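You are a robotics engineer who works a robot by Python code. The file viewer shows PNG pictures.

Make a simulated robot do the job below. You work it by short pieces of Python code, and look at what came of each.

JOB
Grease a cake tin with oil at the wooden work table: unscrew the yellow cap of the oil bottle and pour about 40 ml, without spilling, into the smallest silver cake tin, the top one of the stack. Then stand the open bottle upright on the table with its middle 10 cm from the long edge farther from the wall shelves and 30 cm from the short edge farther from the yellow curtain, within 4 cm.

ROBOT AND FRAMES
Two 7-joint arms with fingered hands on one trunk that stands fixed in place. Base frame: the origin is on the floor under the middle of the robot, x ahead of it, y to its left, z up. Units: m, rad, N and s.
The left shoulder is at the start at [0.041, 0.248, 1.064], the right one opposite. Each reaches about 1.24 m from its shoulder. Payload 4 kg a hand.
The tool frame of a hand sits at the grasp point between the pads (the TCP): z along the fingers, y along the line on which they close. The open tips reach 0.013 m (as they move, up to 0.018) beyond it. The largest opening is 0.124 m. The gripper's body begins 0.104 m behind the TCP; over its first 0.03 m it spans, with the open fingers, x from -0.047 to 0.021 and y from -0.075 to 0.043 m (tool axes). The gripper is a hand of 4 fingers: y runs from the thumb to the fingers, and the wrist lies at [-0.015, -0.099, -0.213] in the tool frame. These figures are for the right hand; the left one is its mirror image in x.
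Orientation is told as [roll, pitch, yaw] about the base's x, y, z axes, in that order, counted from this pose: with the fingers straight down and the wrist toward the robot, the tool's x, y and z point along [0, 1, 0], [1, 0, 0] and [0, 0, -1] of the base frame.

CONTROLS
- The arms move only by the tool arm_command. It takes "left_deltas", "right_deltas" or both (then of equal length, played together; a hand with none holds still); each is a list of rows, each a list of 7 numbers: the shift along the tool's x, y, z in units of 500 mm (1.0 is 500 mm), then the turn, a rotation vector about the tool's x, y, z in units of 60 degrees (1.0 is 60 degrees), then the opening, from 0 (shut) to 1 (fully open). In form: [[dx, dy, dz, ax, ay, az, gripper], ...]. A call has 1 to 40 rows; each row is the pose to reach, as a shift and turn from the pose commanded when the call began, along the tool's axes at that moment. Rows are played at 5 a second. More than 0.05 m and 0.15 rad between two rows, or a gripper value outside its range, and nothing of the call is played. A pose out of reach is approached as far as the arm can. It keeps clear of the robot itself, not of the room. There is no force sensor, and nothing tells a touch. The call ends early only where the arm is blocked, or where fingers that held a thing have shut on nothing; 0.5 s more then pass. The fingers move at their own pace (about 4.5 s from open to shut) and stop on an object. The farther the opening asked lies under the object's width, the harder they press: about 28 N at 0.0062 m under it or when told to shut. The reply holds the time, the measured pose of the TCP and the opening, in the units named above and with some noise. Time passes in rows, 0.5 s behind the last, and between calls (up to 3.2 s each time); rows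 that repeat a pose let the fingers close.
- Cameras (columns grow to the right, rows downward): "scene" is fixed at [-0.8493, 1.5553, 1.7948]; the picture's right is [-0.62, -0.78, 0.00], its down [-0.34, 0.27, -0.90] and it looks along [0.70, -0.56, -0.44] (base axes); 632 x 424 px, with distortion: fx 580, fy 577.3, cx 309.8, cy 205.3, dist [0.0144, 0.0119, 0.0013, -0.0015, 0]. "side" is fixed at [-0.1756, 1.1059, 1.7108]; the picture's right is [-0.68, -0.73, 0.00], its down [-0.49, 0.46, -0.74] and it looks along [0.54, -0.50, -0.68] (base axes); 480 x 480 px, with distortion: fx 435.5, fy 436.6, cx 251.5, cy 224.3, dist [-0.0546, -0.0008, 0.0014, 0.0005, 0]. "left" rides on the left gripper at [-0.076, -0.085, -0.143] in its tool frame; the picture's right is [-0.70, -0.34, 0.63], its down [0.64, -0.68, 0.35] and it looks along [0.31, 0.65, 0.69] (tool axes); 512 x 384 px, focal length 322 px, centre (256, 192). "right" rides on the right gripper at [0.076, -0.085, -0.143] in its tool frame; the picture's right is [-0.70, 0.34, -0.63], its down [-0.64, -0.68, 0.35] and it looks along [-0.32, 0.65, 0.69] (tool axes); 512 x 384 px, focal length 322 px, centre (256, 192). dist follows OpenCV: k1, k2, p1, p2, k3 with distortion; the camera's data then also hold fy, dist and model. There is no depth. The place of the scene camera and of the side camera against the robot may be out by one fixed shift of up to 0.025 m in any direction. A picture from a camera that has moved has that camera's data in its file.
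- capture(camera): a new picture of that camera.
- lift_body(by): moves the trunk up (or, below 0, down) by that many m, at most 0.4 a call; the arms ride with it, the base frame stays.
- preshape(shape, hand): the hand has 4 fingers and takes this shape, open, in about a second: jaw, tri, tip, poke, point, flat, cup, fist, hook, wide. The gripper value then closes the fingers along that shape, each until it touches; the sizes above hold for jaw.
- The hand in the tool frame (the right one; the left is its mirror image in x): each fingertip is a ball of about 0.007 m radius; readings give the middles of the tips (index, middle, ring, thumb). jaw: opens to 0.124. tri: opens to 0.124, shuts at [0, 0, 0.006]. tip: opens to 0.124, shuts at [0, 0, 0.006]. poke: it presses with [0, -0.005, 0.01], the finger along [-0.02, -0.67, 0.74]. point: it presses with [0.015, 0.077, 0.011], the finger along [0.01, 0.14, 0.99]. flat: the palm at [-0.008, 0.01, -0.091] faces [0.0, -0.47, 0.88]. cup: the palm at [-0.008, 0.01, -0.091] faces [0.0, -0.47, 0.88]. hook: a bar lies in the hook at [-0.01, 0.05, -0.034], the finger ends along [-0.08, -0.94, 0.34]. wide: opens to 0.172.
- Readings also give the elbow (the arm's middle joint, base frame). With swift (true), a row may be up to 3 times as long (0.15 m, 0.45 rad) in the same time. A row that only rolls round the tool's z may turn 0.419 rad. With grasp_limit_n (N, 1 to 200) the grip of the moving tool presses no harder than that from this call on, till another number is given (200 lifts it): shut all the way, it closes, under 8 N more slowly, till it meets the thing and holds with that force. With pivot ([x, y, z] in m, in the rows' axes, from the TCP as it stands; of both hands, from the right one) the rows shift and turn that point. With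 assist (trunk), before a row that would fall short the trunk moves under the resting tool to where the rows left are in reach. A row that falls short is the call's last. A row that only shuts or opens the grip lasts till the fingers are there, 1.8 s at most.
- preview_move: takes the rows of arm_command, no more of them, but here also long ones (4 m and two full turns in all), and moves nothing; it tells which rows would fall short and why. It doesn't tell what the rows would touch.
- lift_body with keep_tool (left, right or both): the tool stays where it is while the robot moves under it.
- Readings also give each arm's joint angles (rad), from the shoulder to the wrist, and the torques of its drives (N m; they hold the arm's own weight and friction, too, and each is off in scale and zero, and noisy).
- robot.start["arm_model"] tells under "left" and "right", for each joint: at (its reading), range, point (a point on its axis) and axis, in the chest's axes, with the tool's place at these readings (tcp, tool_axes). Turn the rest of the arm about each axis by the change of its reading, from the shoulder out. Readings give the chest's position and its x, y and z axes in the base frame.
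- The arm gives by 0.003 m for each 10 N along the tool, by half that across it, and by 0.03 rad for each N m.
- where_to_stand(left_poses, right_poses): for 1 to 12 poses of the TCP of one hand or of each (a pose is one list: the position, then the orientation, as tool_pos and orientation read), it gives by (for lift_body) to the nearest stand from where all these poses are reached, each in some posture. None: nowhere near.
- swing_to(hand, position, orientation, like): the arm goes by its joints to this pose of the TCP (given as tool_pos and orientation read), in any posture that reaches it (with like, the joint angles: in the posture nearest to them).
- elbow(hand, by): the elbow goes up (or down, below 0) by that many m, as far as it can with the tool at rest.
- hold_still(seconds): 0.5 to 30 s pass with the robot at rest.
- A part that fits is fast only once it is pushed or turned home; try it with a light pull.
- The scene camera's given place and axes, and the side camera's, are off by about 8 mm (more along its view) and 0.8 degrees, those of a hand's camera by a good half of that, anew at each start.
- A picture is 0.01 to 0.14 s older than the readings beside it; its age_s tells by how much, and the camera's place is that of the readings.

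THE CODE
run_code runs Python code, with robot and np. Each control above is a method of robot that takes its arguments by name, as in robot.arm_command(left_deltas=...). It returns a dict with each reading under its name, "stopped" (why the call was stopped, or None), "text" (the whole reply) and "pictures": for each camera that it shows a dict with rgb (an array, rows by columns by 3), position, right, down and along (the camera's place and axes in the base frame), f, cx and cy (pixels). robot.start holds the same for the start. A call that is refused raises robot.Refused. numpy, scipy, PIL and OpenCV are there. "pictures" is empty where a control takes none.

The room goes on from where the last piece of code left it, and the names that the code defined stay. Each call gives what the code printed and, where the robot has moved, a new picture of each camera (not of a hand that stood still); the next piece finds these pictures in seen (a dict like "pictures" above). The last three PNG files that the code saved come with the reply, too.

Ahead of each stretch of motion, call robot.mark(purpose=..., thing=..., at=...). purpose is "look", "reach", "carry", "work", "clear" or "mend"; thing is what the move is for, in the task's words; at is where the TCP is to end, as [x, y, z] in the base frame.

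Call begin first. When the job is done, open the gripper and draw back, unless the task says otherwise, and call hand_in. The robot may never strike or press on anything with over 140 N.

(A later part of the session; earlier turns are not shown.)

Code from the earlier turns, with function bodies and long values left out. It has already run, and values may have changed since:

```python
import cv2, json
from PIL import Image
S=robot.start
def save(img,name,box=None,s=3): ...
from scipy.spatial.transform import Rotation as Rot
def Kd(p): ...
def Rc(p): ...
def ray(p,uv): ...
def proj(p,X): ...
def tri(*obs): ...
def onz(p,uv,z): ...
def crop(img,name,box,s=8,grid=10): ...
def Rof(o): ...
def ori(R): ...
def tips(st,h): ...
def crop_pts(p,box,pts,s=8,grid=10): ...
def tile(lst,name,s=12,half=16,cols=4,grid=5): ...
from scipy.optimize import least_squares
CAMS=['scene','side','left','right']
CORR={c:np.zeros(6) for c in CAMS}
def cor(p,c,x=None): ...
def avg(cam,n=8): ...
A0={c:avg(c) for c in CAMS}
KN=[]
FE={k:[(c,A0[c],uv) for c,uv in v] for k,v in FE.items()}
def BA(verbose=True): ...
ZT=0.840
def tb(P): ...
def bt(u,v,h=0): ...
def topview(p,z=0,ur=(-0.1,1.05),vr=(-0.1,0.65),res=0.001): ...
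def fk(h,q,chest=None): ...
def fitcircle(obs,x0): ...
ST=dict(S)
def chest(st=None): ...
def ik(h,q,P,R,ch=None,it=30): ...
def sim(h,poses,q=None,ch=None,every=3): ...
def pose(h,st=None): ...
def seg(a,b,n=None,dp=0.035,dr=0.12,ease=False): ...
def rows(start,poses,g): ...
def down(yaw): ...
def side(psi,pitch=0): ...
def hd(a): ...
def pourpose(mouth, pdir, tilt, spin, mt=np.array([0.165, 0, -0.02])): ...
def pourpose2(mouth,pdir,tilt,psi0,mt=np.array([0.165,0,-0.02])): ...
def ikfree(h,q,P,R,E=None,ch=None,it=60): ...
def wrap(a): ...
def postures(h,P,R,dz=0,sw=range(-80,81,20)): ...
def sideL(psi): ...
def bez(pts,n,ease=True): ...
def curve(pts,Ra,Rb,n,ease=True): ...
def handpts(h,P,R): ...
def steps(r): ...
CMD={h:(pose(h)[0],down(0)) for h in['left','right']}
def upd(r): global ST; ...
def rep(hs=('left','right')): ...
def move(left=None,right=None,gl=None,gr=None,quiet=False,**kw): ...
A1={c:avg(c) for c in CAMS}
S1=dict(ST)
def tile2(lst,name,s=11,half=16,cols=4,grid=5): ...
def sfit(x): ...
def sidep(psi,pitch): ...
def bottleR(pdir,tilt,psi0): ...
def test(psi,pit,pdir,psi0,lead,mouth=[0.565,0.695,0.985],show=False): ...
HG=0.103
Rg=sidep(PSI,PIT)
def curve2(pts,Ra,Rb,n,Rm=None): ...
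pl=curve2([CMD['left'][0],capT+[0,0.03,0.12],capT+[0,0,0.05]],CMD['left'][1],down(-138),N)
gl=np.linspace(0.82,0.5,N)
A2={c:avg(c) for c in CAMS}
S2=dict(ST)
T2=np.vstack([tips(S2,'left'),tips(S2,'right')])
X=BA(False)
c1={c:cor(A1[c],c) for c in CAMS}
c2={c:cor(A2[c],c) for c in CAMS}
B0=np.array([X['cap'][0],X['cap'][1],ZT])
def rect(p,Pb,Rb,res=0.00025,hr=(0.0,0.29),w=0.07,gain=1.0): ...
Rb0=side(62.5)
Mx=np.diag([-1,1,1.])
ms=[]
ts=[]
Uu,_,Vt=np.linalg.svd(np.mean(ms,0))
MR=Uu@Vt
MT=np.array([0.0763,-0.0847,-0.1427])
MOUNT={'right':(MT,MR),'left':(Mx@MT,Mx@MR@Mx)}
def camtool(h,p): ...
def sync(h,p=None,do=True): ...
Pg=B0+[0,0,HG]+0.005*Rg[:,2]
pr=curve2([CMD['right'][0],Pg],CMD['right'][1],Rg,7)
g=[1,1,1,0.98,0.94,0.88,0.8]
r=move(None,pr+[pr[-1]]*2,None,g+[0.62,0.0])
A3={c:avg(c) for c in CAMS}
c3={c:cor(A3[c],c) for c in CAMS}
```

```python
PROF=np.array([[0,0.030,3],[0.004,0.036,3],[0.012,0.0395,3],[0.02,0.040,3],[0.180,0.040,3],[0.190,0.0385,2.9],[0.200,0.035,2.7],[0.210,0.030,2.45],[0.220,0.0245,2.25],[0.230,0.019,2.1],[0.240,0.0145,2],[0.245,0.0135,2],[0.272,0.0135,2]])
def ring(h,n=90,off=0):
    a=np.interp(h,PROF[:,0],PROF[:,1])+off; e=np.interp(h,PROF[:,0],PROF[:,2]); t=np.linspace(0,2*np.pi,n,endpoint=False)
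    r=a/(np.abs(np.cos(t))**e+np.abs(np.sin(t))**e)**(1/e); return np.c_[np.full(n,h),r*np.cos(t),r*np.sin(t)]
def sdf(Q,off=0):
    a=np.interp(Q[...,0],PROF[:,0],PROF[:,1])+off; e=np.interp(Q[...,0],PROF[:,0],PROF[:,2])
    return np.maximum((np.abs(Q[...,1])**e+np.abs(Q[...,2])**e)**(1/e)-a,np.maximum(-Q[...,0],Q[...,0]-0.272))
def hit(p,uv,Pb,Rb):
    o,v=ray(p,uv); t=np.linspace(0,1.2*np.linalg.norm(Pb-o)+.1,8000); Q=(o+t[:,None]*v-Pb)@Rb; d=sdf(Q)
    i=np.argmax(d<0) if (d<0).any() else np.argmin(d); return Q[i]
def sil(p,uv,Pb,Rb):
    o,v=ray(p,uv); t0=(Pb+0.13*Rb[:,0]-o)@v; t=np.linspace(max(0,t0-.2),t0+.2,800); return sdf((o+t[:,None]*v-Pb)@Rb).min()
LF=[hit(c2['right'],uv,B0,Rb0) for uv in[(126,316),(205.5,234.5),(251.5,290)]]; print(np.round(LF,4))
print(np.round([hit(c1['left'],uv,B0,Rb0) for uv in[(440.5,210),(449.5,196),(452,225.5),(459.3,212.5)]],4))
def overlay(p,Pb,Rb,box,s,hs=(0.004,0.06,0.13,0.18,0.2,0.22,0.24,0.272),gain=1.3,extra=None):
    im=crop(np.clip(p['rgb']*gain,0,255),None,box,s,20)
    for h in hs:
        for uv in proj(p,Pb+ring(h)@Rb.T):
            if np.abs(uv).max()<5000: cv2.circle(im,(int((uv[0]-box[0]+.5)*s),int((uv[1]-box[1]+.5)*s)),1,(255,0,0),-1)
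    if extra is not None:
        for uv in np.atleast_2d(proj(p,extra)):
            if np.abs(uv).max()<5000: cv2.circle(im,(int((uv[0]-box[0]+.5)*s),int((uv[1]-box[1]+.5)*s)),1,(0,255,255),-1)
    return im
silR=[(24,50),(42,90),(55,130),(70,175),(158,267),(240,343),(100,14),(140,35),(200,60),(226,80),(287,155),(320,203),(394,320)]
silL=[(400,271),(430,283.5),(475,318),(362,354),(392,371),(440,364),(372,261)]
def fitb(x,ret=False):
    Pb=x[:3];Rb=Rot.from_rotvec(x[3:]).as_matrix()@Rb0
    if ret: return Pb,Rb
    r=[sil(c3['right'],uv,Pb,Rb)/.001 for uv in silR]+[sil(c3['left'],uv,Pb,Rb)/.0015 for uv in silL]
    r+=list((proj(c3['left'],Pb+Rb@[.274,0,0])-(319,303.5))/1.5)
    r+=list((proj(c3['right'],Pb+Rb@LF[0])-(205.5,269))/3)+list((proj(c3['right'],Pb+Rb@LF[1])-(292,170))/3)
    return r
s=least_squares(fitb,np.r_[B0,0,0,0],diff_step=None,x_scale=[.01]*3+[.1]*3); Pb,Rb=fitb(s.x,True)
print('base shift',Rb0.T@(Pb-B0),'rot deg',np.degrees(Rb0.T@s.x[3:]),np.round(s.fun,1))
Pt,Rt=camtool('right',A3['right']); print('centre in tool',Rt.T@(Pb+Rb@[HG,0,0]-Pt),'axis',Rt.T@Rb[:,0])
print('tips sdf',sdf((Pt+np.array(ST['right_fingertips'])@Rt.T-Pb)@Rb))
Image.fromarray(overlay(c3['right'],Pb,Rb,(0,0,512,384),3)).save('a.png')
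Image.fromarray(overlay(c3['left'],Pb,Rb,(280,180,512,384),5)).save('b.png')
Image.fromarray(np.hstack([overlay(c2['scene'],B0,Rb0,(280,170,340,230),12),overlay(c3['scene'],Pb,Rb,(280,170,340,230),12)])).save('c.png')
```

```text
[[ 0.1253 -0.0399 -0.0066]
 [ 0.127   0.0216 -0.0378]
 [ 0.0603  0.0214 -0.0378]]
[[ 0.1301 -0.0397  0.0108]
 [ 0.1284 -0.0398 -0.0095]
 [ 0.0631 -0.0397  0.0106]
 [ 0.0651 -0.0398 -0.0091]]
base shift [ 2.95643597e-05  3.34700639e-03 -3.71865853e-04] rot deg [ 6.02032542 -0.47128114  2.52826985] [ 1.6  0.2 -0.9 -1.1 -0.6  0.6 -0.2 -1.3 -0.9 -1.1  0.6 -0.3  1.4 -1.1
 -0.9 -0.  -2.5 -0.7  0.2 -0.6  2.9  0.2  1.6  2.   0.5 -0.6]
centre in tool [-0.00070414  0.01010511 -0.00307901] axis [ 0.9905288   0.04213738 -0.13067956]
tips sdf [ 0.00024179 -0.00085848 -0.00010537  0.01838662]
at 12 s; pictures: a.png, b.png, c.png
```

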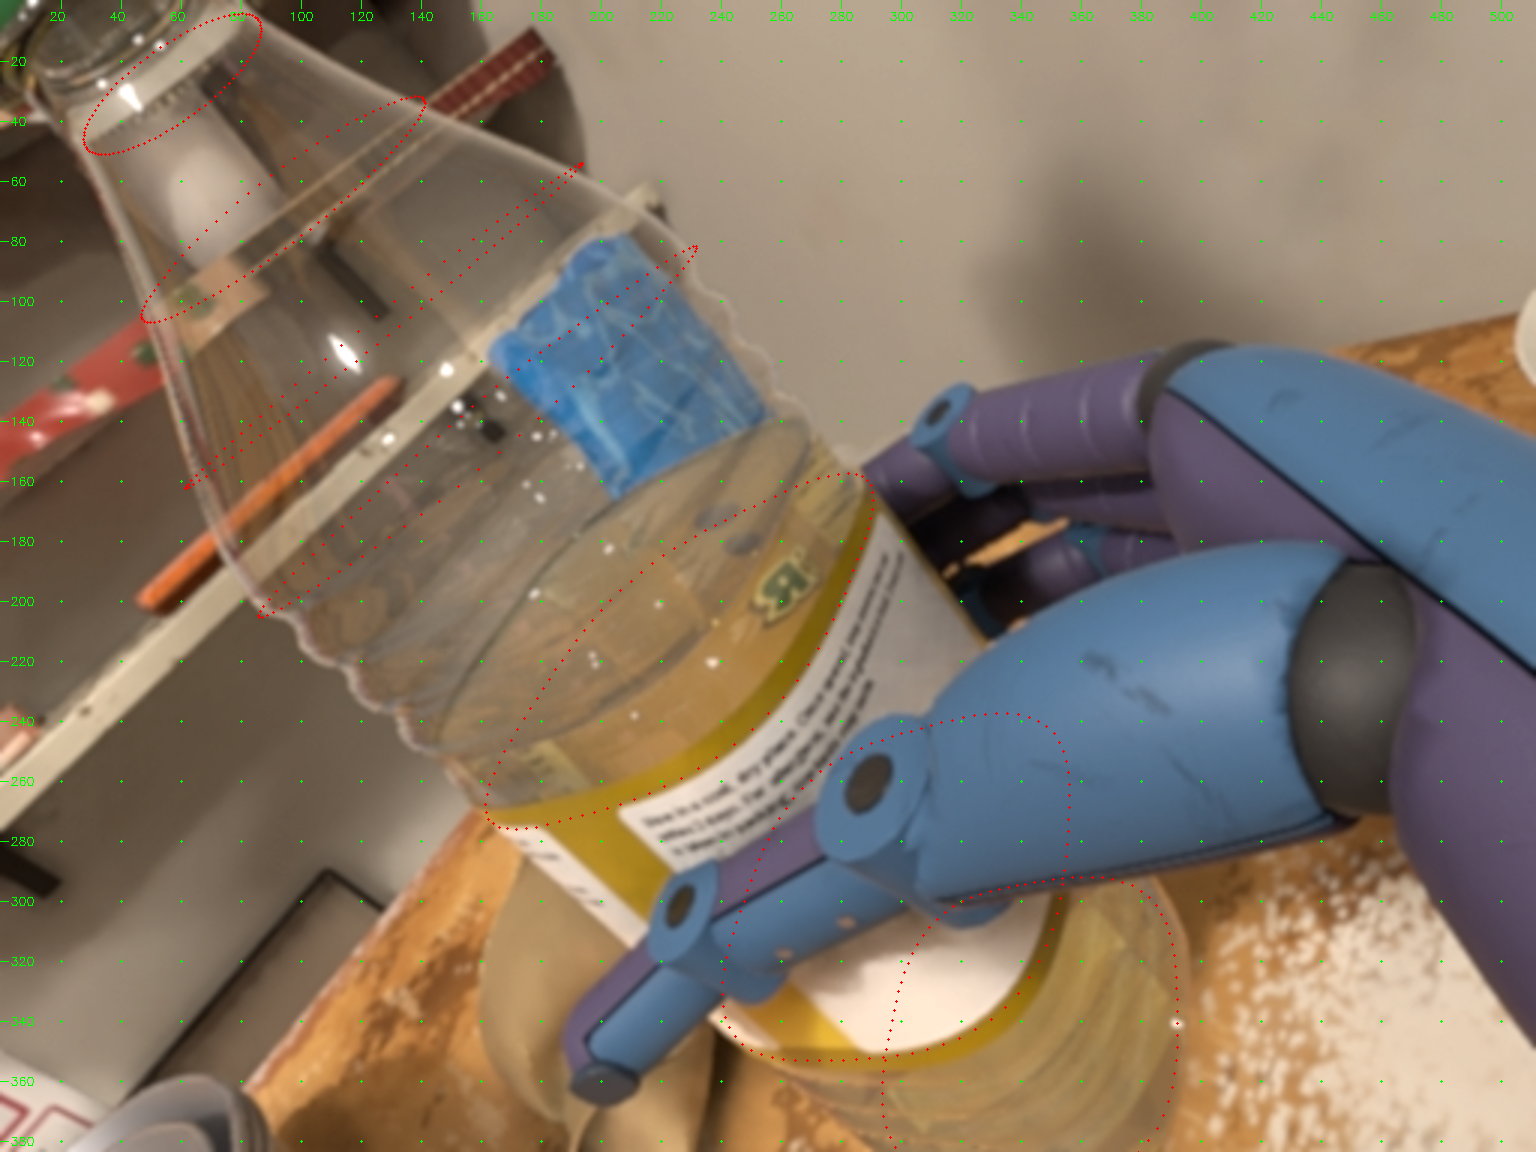

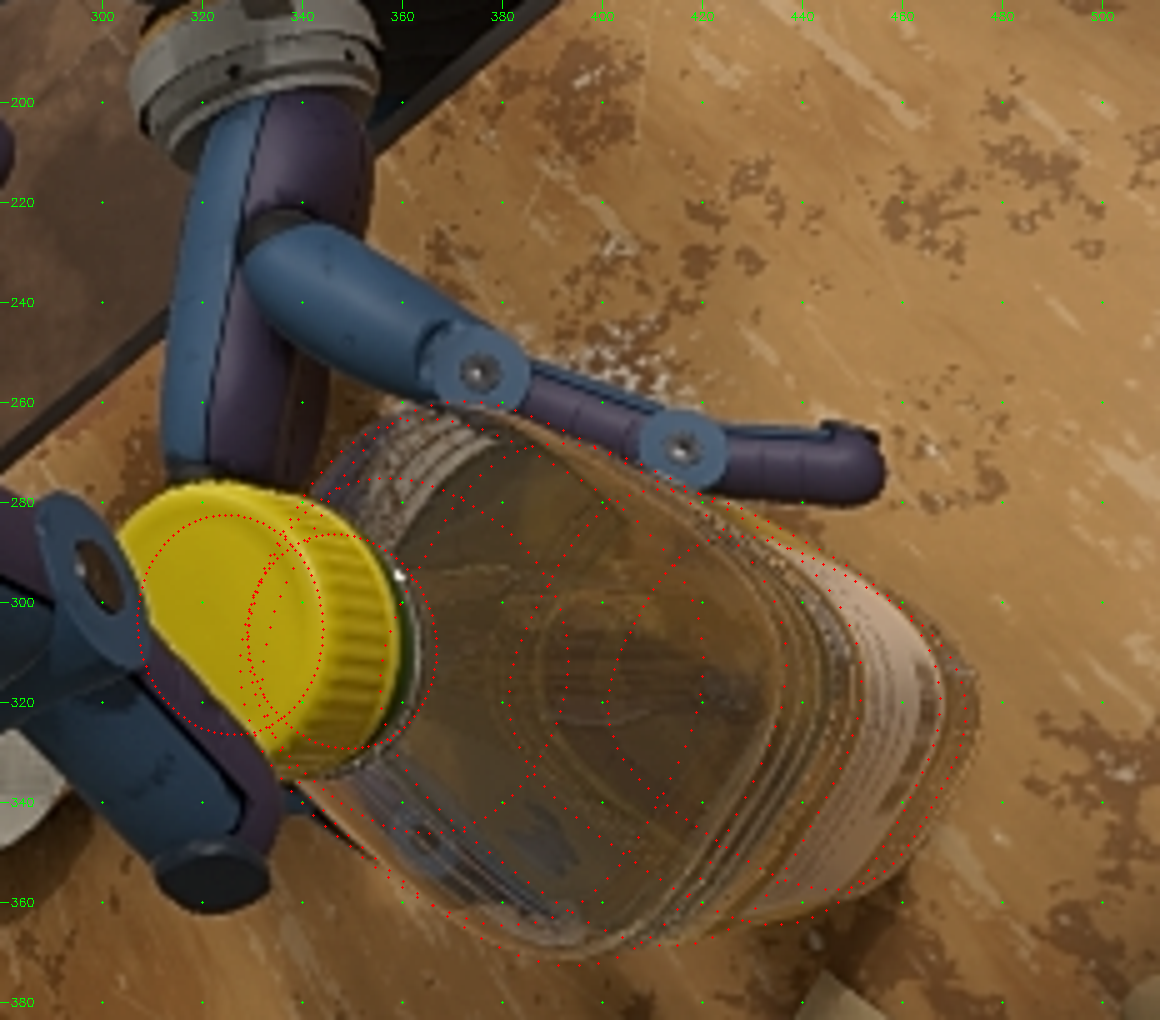

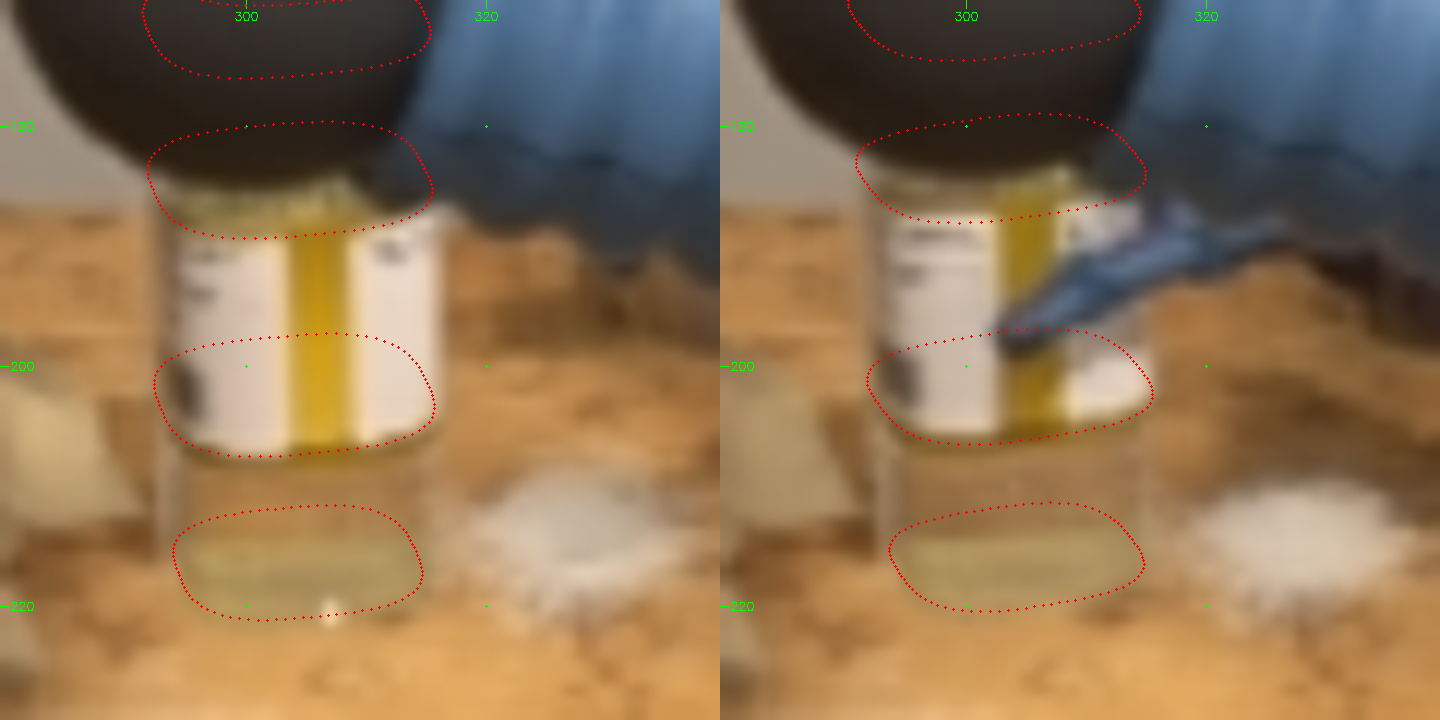

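```python
for nme,a_,b_ in[('mcp',(375.3,254),(289.5,260.5)),('ip',(416,269),(226,301))]:
    P,e=tri((c3['left'],a_),(c3['right'],b_)); print(nme,(Rt.T@(P-Pt)).round(4),np.round(e,4),sdf((P-Pb)@Rb))
Pt2,Rt2=camtool('right',A2['right'])
for nme,a_,b_ in[('mcp',(314.3,195.5),(286,306.3)),('ip',(349,201.5),(213.3,358.5))]:
    P,e=tri((c2['left'],a_),(c2['right'],b_)); print('open',nme,(Rt2.T@(P-Pt2)).round(4),np.round(e,4))
TT=Pt+np.array(ST['right_fingertips'])@Rt.T
print(proj(c3['left'],TT),proj(c3['right'],TT))
crop(np.clip(A3['right']['rgb']*1.6,0,255),'a.png',(170,100,400,384),5,20)
crop(np.clip(A3['left']['rgb']*1.6,0,255),'b.png',(300,220,480,384),7,20)
print(r['text'])
```

```text
mcp [ 0.0148 -0.0246 -0.0595] [0.0008 0.0008] 0.017844406795845827
ip [ 0.0109 -0.0345 -0.0203] [0.0003 0.0003] 0.00669475678091247
open mcp [ 0.0137 -0.043  -0.0638] [0.0007 0.0007]
open ip [ 0.0097 -0.0584 -0.027 ] [0.0003 0.0003]
[[390.89055839 354.95142913]
 [396.49967795 352.74323293]
 [395.23654963 348.28393301]
 [451.00759011 273.52379397]] [[258.65037177 191.84976787]
 [274.25539164 210.43818016]
 [296.23308204 223.00034537]
 [199.44630092 346.73138162]]
time_s: 12.0
left_tool_pos: [0.6233, 0.421, 1.1665]
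left_orientation: [-0.004, -0.004, -2.404]
left_gripper_width: 0.0636
left_shape: tri
left_fingertips: [[-0.0089, 0.0379, 0.0053], [0.0093, 0.037, 0.0035], [0.0242, -0.0097, -0.0673], [0.0002, -0.0404, 0.0064]]
left_joint angles: [2.288, 1.025, -1.733, 1.545, 2.546, -2.005, -1.592]
left_joint torques: [29.96, -15.08, 15.46, -3.68, 0.45, 0.27, 0.04]
left_elbow: [0.297, 0.6722, 1.22]
right_tool_pos: [0.6223, 0.4259, 0.9442]
right_orientation: [1.429, 0.001, -0.477]
right_gripper_width: 0.0872
right_shape: jaw
right_fingertips: [[0.0081, 0.05, 0.0046], [-0.009, 0.0483, 0.0057], [-0.026, 0.0491, 0.0008], [0.0003, -0.0492, 0.0051]]
right_joint angles: [2.121, -0.215, -2.073, 1.843, -2.861, 1.382, 0.553]
right_joint torques: [36.94, 9.32, 15.22, -7.8, -0.45, 0.58, -0.27]
right_elbow: [0.5087, -0.1062, 1.2433]
right joints allow a turn about the tool's z of: [5.585, 0.0]
trunk travel left (down, up): [-0.227, 0.25]
chest position: [0.0065, 0.0057, 1.069]
chest axes: [[0.988, -0.0008, -0.1544], [0.0, 1.0, -0.005], [0.1544, 0.0049, 0.988]]
at 12 s; pictures: a.png, b.png
```

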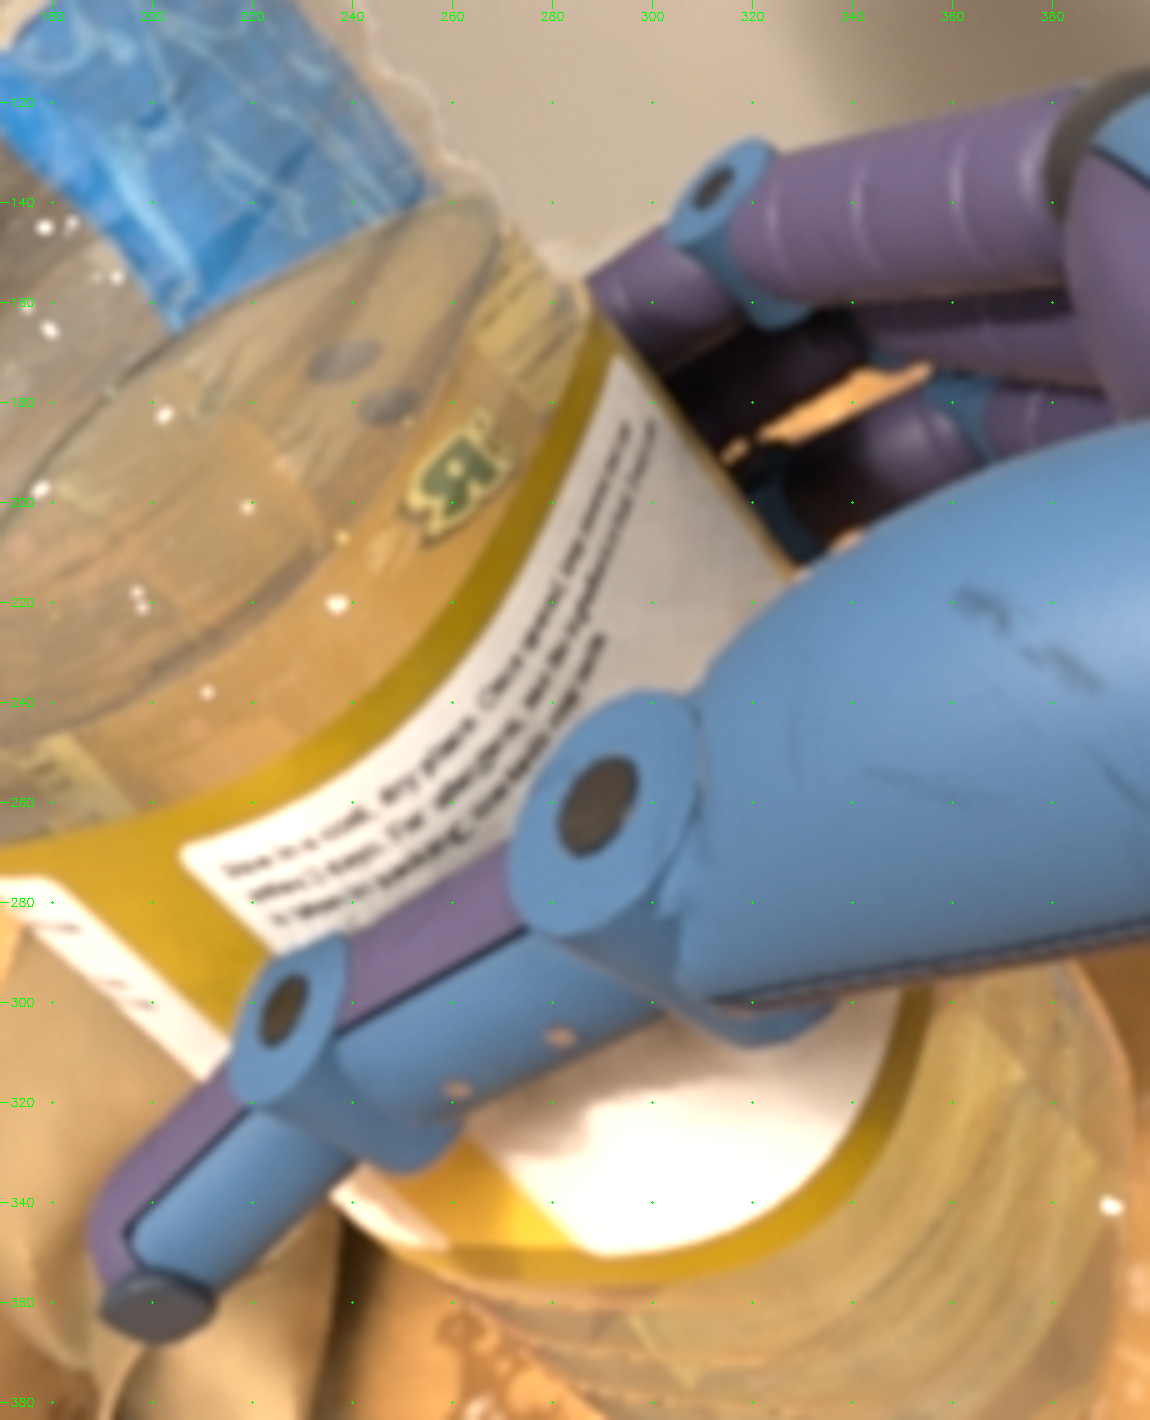

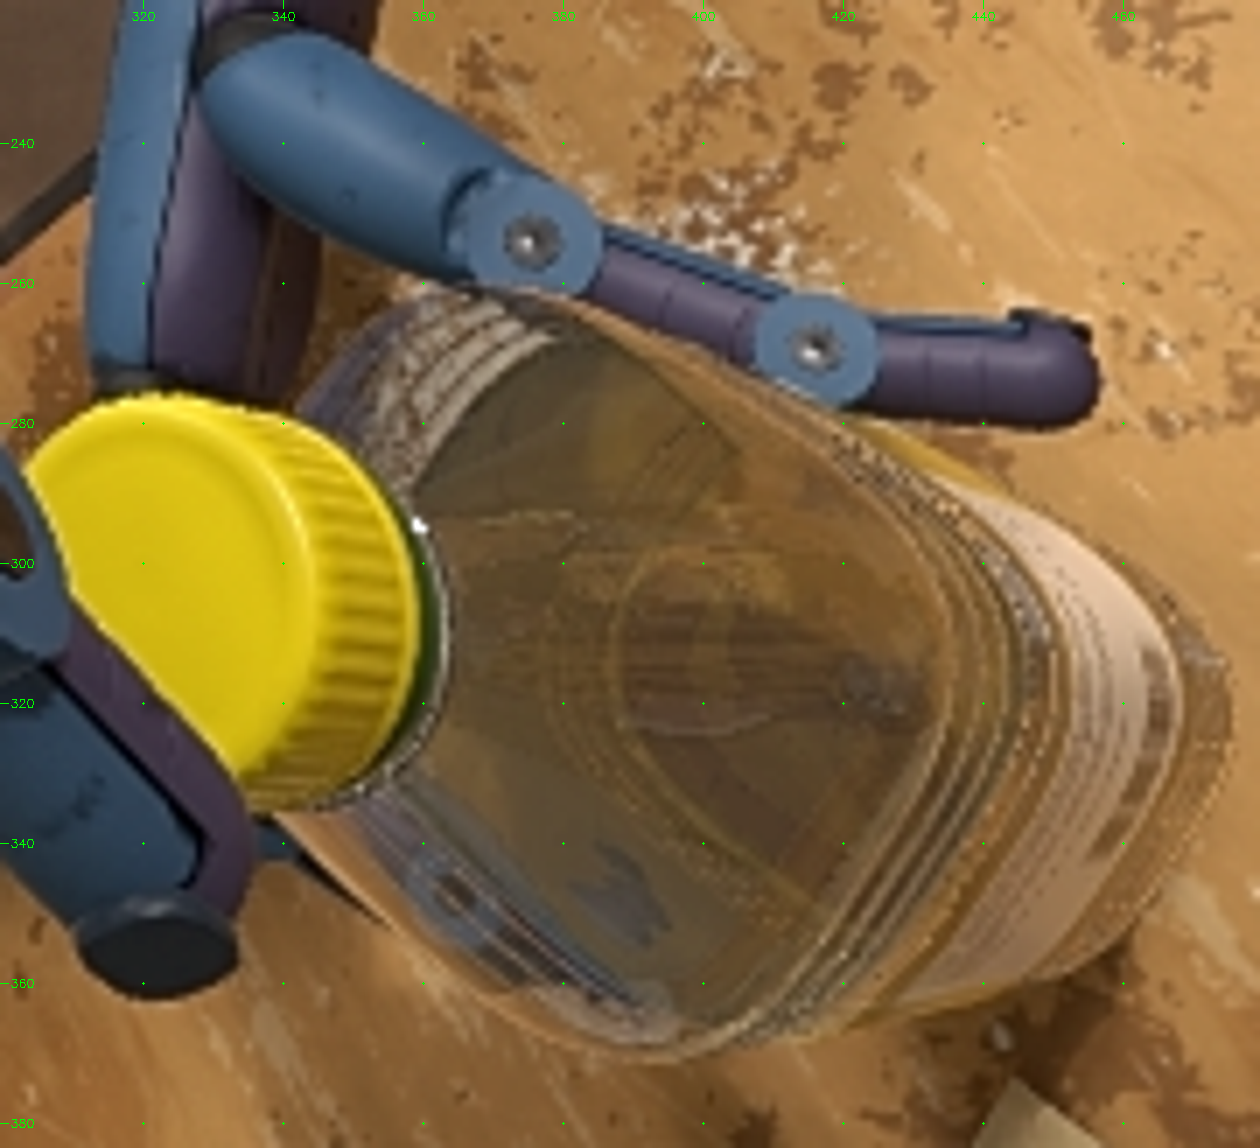

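```python
ax=np.cross(Rb[:,0],[0,0,1]); Rfix=Rot.from_rotvec(ax).as_matrix()
lean=Rb[:,0].copy(); lean[2]=0; lean/=np.linalg.norm(lean)
piv=Pb+0.032*lean; piv[2]=ZT
capnow=Pb+Rb@[.274,0,0]; capnew=piv+Rfix@(capnow-piv); print(capnow,capnew,np.degrees(np.linalg.norm(ax)))
tgt=(piv+Rfix@(CMD['right'][0]-piv),Rfix@CMD['right'][1])
pr=seg(CMD['right'],tgt,3,ease=True); pr+=[pr[-1]]*2
Pl=np.array([capnew[0],capnew[1],ZT+0.274])
pl=seg(CMD['left'],(Pl,down(-142)),5,ease=True)
print(robot.preview_move(left_deltas=rows(CMD['left'],pl,.5),right_deltas=rows(CMD['right'],pr,0))['text'])
robot.mark(purpose='reach',thing='yellow cap',at=[float(x) for x in Pl])
r=move(pl,pr,0.5,0)
print(r['right_fingertips'])
A4={c:avg(c) for c in CAMS}; S4=dict(ST); c4={c:cor(A4[c],c) for c in CAMS}
sync('right',A4['right'],False); sync('left',A4['left'],False)
t=np.linspace(0,2*np.pi,24); circ=np.c_[np.cos(t),np.sin(t),0*t]
Image.fromarray(crop_pts(c4['left'],(230,180,380,340),np.vstack([[Pl],Pl+0.0175*circ]),8)).save('b.png')
```

```text
[0.63818096 0.4197006  1.11375383] [0.62628717 0.4226507  1.11259478] 2.569773740953513
every row is in reach
left fingertips at the last pose, as now bent (base frame): [[0.59, 0.406, 1.111], [0.601, 0.392, 1.112], [0.648, 0.41, 1.183], [0.657, 0.447, 1.11]]
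right fingertips at the last pose, as now bent (base frame): [[0.668, 0.411, 0.951], [0.667, 0.41, 0.934], [0.664, 0.403, 0.918], [0.58, 0.456, 0.939]]
t 14.1 stopped None chest [0.0057, 0.0048, 1.0677]
left [0.6263 0.4227 1.1155] dP [0.  0.  1.5] dR [ 0.17 -0.31 -0.04] w 0.0636 q [2.231, 1.047, -1.737, 1.599, 2.489, -1.988, -1.688] elb [0.671 0.141 0.361] tq [30.42, -13.84, 16.36, -3.47, 0.45, 0.26, 0.03]
right [0.6205 0.4285 0.9418] dP [-0.8 -1.5  1.1] dR [0.09 0.25 0.18] w 0.0875 q [2.168, -0.253, -2.117, 1.841, -2.855, 1.395, 0.6] elb [-0.013 -0.264  0.419] tq [32.86, 8.39, 11.86, -6.8, 0.23, 0.2, -0.46]
[[0.0081, 0.05, 0.0046], [-0.0091, 0.05, 0.0051], [-0.0255, 0.0497, 0.0001], [-0.0003, -0.048, 0.0061]]
right true-cmd [0.2 0.  2. ] [-0.05  0.32  0.13]
left true-cmd [-0.2 -1.1  1.3] [ 0.06 -0.37 -0.16]
at 14 s; pictures: scene, left, side, b.png
```

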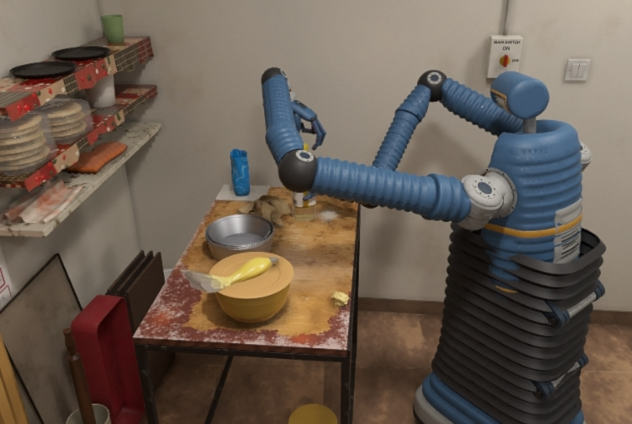

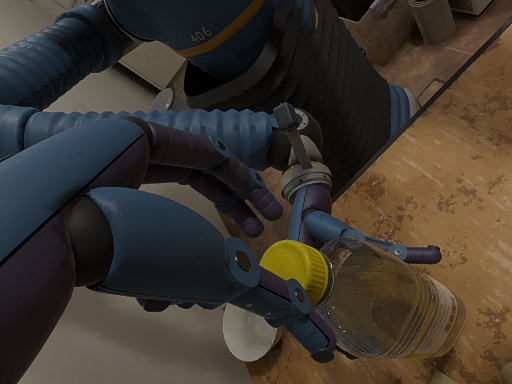

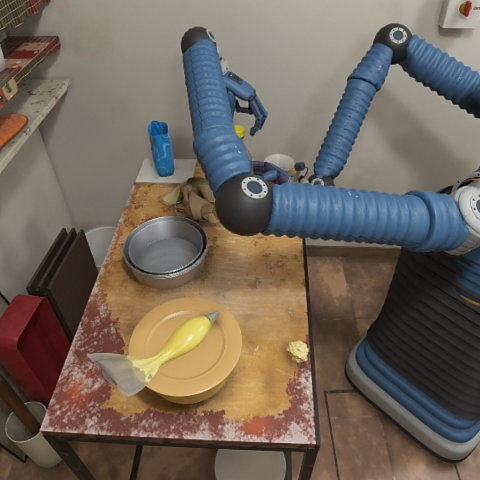

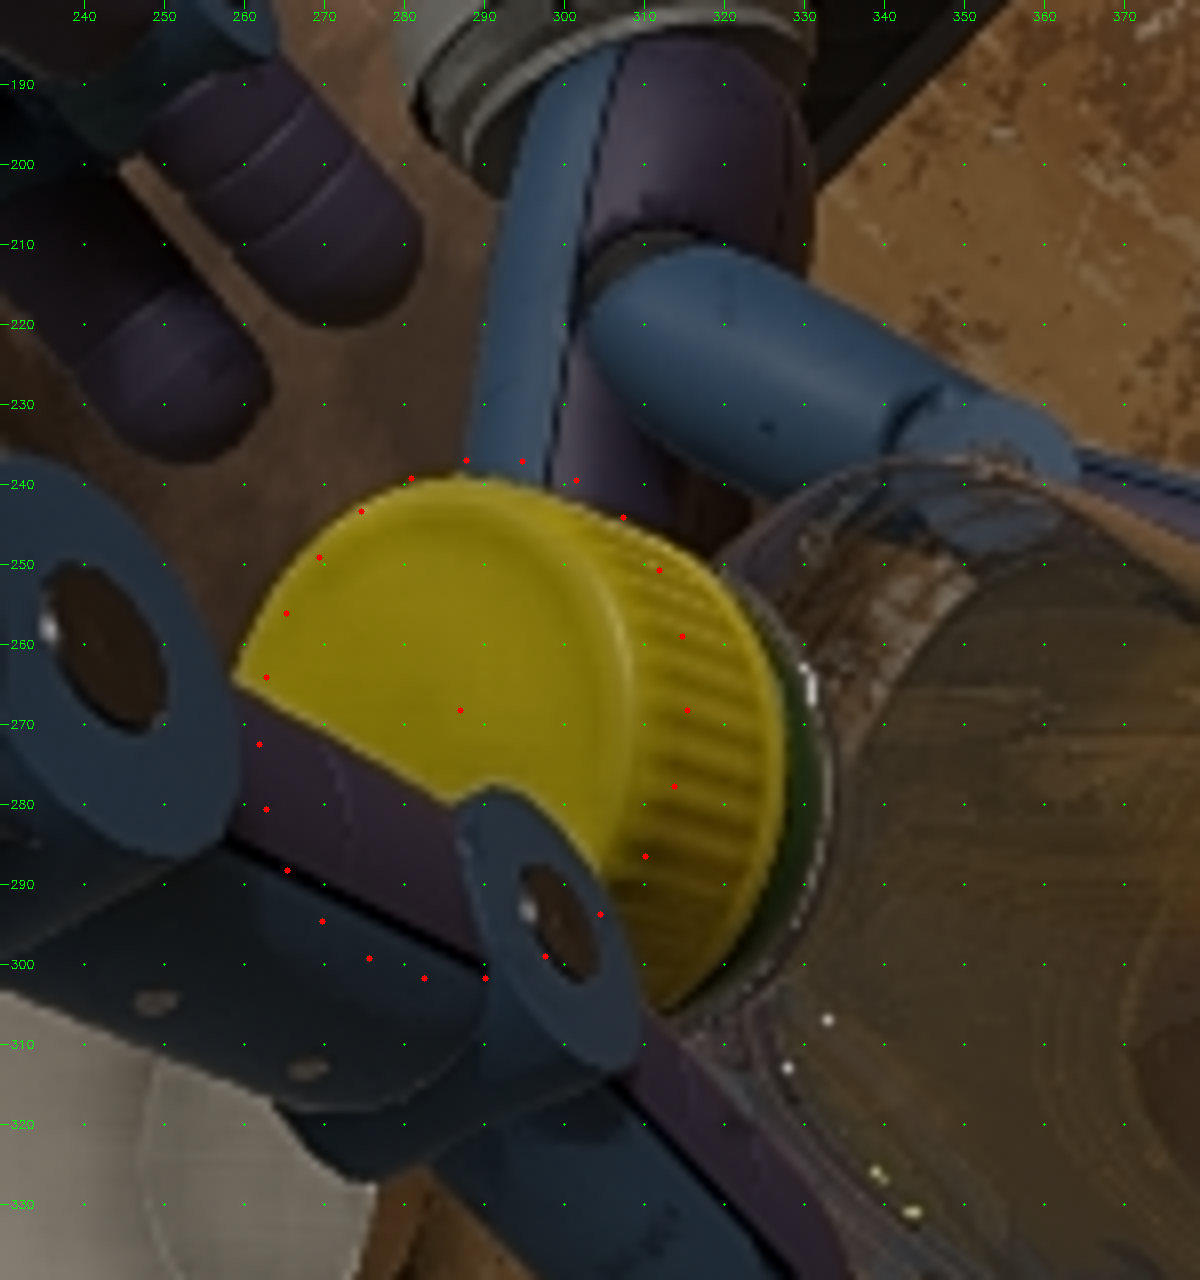

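```python
capc=onz(c4['left'],(282.8,269.5),1.1143); print(capc,capc-Pl)
print(proj(c4['side'],capc),proj(c4['side'],X['cap']))
Image.fromarray(np.hstack([crop(A1['side']['rgb'],None,(220,115,260,150),14),crop(A4['side']['rgb'],None,(220,115,260,150),14)])).save('a.png')
Pl=np.array([capc[0],capc[1]+0.0005,ZT+0.2705])
pl=seg(CMD['left'],(Pl,down(-142)),2)
robot.mark(purpose='reach',thing='yellow cap',at=[float(x) for x in Pl])
r=move(pl+[pl[-1]]*1,None,[0.45,0.4,0.0])
print(r['left_fingertips'],{k:v for k,v in r.items() if 'allow' in k})
A5={c:avg(c) for c in CAMS}; S5=dict(ST); c5={c:cor(A5[c],c) for c in CAMS}
sync('right',A5['right'],False); sync('left',A5['left'],False)
Pc=np.array([*Pl[:2],1.1143])
Image.fromarray(crop_pts(c5['left'],(200,180,380,340),np.vstack([[Pc],Pc+0.017*circ]),7)).save('b.png')
pu=[(Pl+[0,0,0.003*(y+142)/360],down(y)) for y in np.arange(-132,160,10)]
print(robot.preview_move(left_deltas=rows(CMD['left'],pu,0))['text'])
sim('left',pu,every=3)
```

```text
[0.62715522 0.42011198 1.1143    ] [ 0.00086806 -0.00253872  0.0003    ]
[238.29759352 128.55997407] [237.97793304 129.69477472]
t 16.5 stopped None chest [0.0057, 0.0047, 1.0677]
left [0.6274 0.4208 1.1133] dP [0.2 0.2 2.8] dR [ 0.17 -0.31  0.08] w 0.0365 q [2.225, 1.047, -1.735, 1.6, 2.485, -1.983, -1.686] elb [0.67  0.142 0.357] tq [28.99, -13.86, 15.04, -2.7, 0.53, 0.09, 0.08]
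right [0.6206 0.4285 0.9419] dP [-0.7 -1.5  1.2] dR [0.09 0.25 0.18] w 0.0876 q [2.168, -0.253, -2.117, 1.841, -2.855, 1.395, 0.6] elb [-0.013 -0.264  0.419] tq [33.17, 8.83, 12.08, -6.7, 0.24, 0.19, -0.3]
[[-0.0084, 0.0177, 0.0051], [0.0094, 0.0177, 0.0049], [0.0239, -0.009, -0.0744], [0.0009, -0.0303, 0.0075]] {"left joints allow a turn about the tool's z of": [1.047, -4.887]}
right true-cmd [ 0.3 -0.   2. ] [-0.06  0.35  0.12]
left true-cmd [ 1.2 -1.2  3.1] [ 0.14 -0.45  0.05]
left hand would fall short: row 19, 20, 21, 22, 23, 24, 25, 26, 27, 28, 29, 30 (row 19: joint 3, 6, 7 at its end (1 is at the shoulder); short by 0.002 m and 1.937 rad; another posture of the arm reaches the last pose; with assist the robot looks for a place from which the rows are in reach)
left fingertips at the last pose, as now bent (base frame): [[0.613, 0.435, 1.11], [0.606, 0.419, 1.11], [0.625, 0.395, 1.189], [0.654, 0.408, 1.107]]
0 err 0.000 [ 2.23  1.08 -1.75  1.58  2.49 -1.91 -1.57] elb [0.29 0.69 1.19] [0.68 0.14 0.35] wr [0.25 0.29 0.49]
3 err 0.000 [ 2.29  1.17 -1.79  1.67  2.44 -1.63 -1.16] elb [0.24 0.71 1.18] [0.73 0.12 0.34] wr [0.3  0.28 0.49]
6 err 0.000 [ 2.38  1.26 -1.83  1.8   2.26 -1.38 -0.67] elb [0.2  0.73 1.17] [0.77 0.11 0.33] wr [0.34 0.24 0.49]
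9 err 0.000 [ 2.47  1.3  -1.88  1.93  1.95 -1.24 -0.09] elb [0.17 0.74 1.17] [0.8  0.1  0.33] wr [0.36 0.19 0.49]
12 err 0.000 [ 2.54  1.29 -1.94  2.03  1.63 -1.3   0.54] elb [0.17 0.74 1.18] [0.8  0.09 0.34] wr [0.34 0.14 0.49]
15 err 0.000 [ 2.58  1.21 -1.98  2.07  1.43 -1.5   1.12] elb [0.19 0.72 1.22] [0.77 0.1  0.38] wr [0.31 0.1  0.49]
18 err 0.000 [ 2.58  1.1  -2.03  2.04  1.39 -1.76  1.62] elb [0.23 0.7  1.26] [0.73 0.1  0.42] wr [0.26 0.08 0.49]
21 err 0.000 [ 2.68  0.94 -2.22  1.95  1.56 -1.92  2.09] elb [0.25 0.65 1.32] [0.68 0.09 0.48] wr [0.2  0.1  0.49]
24 err 0.000 [ 2.75  0.79 -2.42  1.82  1.85 -1.97  2.52] elb [0.26 0.6  1.38] [0.64 0.06 0.54] wr [0.16 0.13 0.49]
27 err 0.025 [ 2.74  0.74 -2.5   1.73  2.13 -1.97  2.98] elb [0.27 0.58 1.39] [0.62 0.05 0.55] wr [0.16 0.17 0.49]
29 err 0.090 [ 2.69  0.75 -2.5   1.59  2.23 -1.97  2.98] elb [0.29 0.59 1.37] [0.61 0.07 0.53] wr [0.16 0.24 0.5 ]
at 17 s; pictures: scene, left, side, a.png, b.png
```

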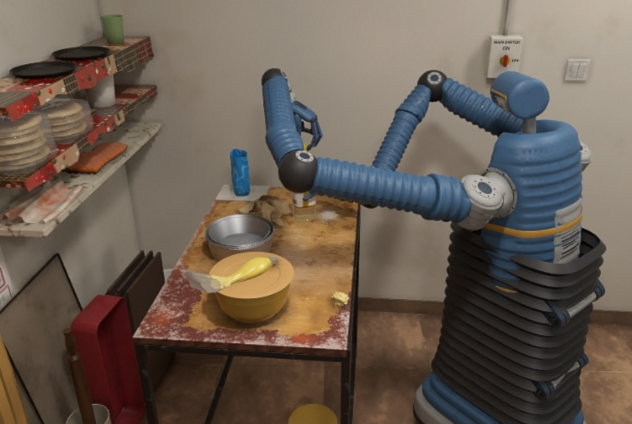

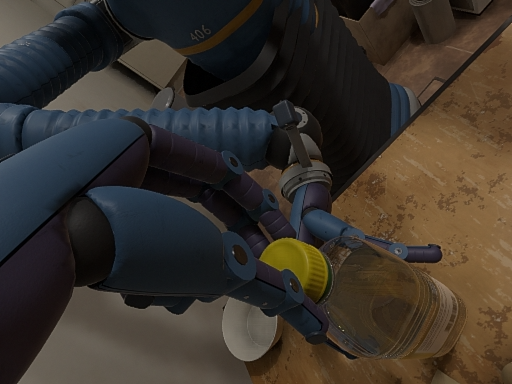

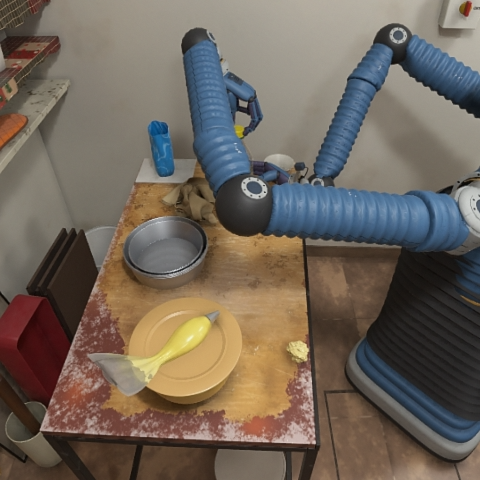

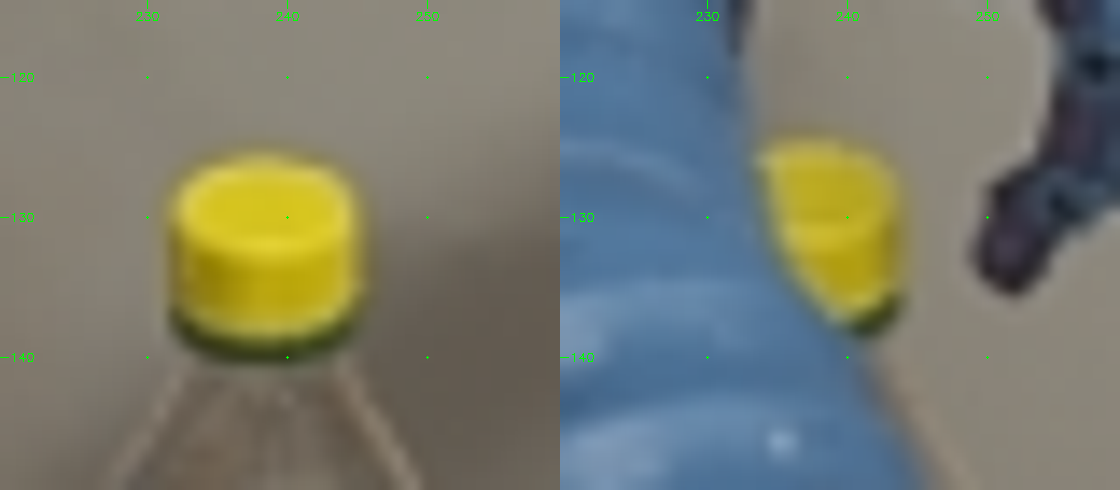

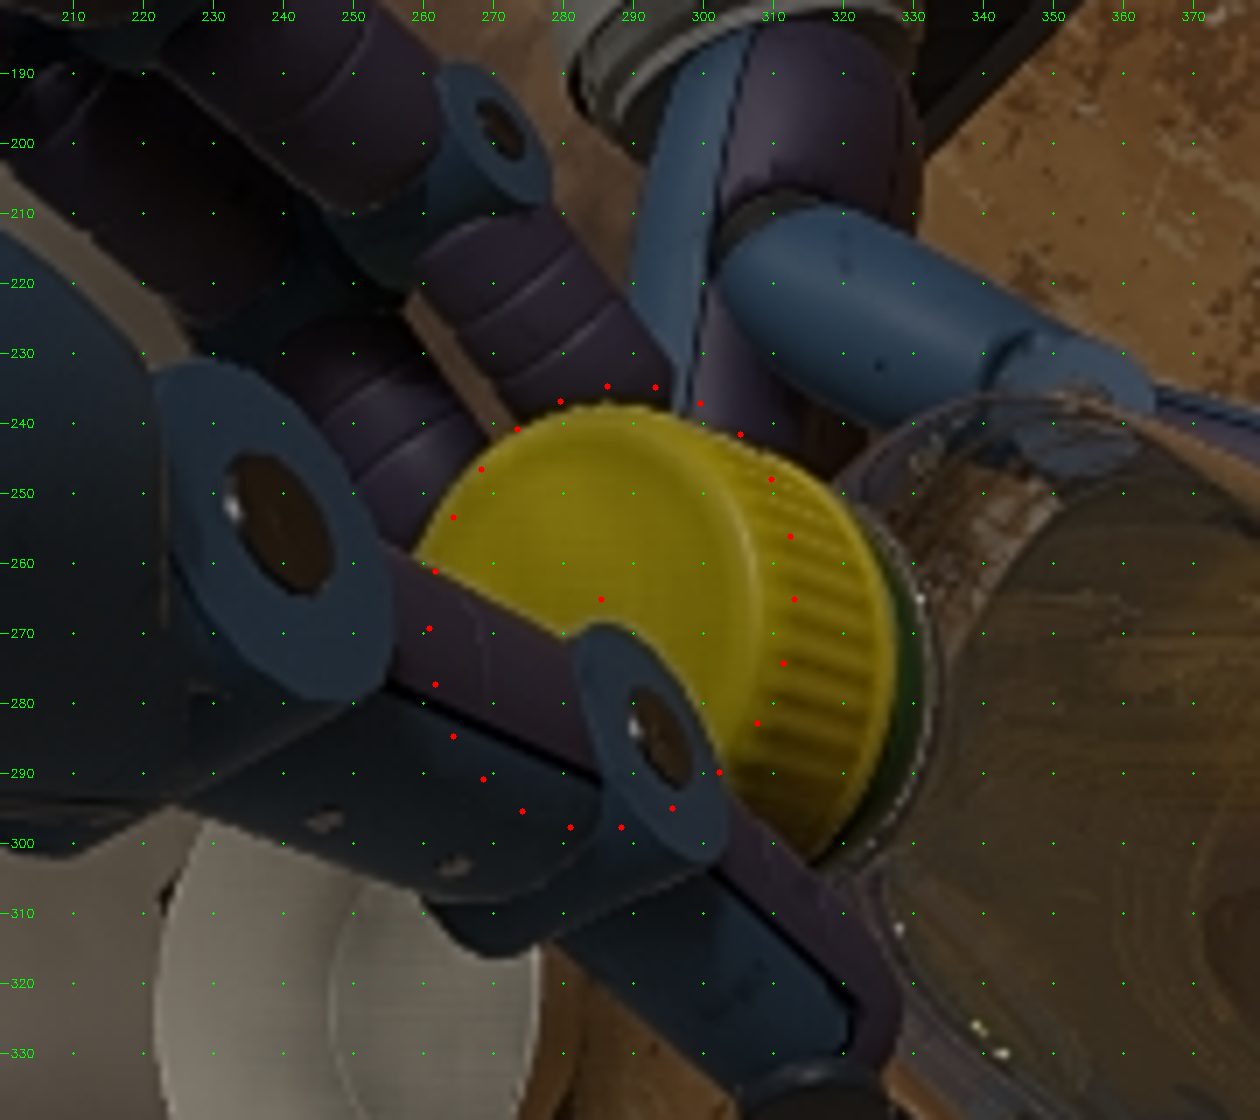

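```python
capc,e=tri((c4['left'],(282.8,269.5)),(c4['side'],(237.0,128.4)));print(capc,e)
PtL,RtL=camtool('left',A5['left']); cc=onz(c5['left'],(282,267.8),capc[2]); ct=RtL.T@(cc-PtL); print('cap in tool',ct)
off=np.array([0,-0.003,0])
Y0=-142; AX=CMD['left'][0]+CMD['left'][1]@off+[0.0005,-0.0005,0.0015]
def capturn(y): R=down(y); return (AX+[0,0,0.003*(y-Y0)/360]-R@off,R)
robot.mark(purpose='work',thing='yellow cap',at=[float(x) for x in AX])
ys=Y0+np.array([2,6,12,19,27,35,43,50])
r=move([capturn(y) for y in ys],None,0)
print(r['left_fingertips'],{k:v for k,v in r.items() if 'allow' in k})
A6={c:avg(c) for c in CAMS}; S6=dict(ST)
sync('right',A6['right'],False); sync('left',A6['left'],False)
Image.fromarray(np.hstack([crop(np.clip(A['left']['rgb']*1.5,0,255),None,(250,220,350,330),8) for A in(A5,A6)])).save('a.png')
Image.fromarray(np.hstack([crop(np.clip(A['right']['rgb']*1.3,0,255),None,(0,0,400,384),2,20) for A in(A5,A6)])).save('b.png')
```

```text
[0.62776786 0.42314691 1.11661039] [0.0011082788828029625, 0.001108278882802701]
cap in tool [-0.00022585 -0.00104601 -0.00302368]
t 18.7 stopped None chest [0.0053, 0.0065, 1.0687]
left [0.6288 0.4188 1.1152] dP [-1.1 -0.2  2.8] dR [-0.13 -0.45 -0.19] w 0.0331 q [2.32, 1.19, -1.794, 1.721, 2.388, -1.518, -0.998] elb [0.745 0.121 0.345] tq [23.63, -17.57, 14.86, -2.63, 0.75, 0.03, 0.32]
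right [0.6203 0.4278 0.9419] dP [-1.  -2.2  1.2] dR [-0.02  0.18  0.29] w 0.0895 q [2.166, -0.253, -2.119, 1.843, -2.859, 1.396, 0.602] elb [-0.01  -0.266  0.422] tq [32.69, 11.65, 10.73, -8.89, 0.91, 0.3, -0.37]
[[-0.0084, 0.0177, 0.0051], [0.0097, 0.0166, 0.0053], [0.0238, -0.0058, -0.0799], [-0.0054, -0.0295, 0.0081]] {"left joints allow a turn about the tool's z of": [1.745, -4.014]}
right true-cmd [-1.8 -0.3  2.5] [-0.1   0.11  0.14]
left true-cmd [-0.3 -0.7  2.7] [-0.14 -0.5  -0.16]
at 19 s; pictures: scene, left, side, a.png, b.png
```

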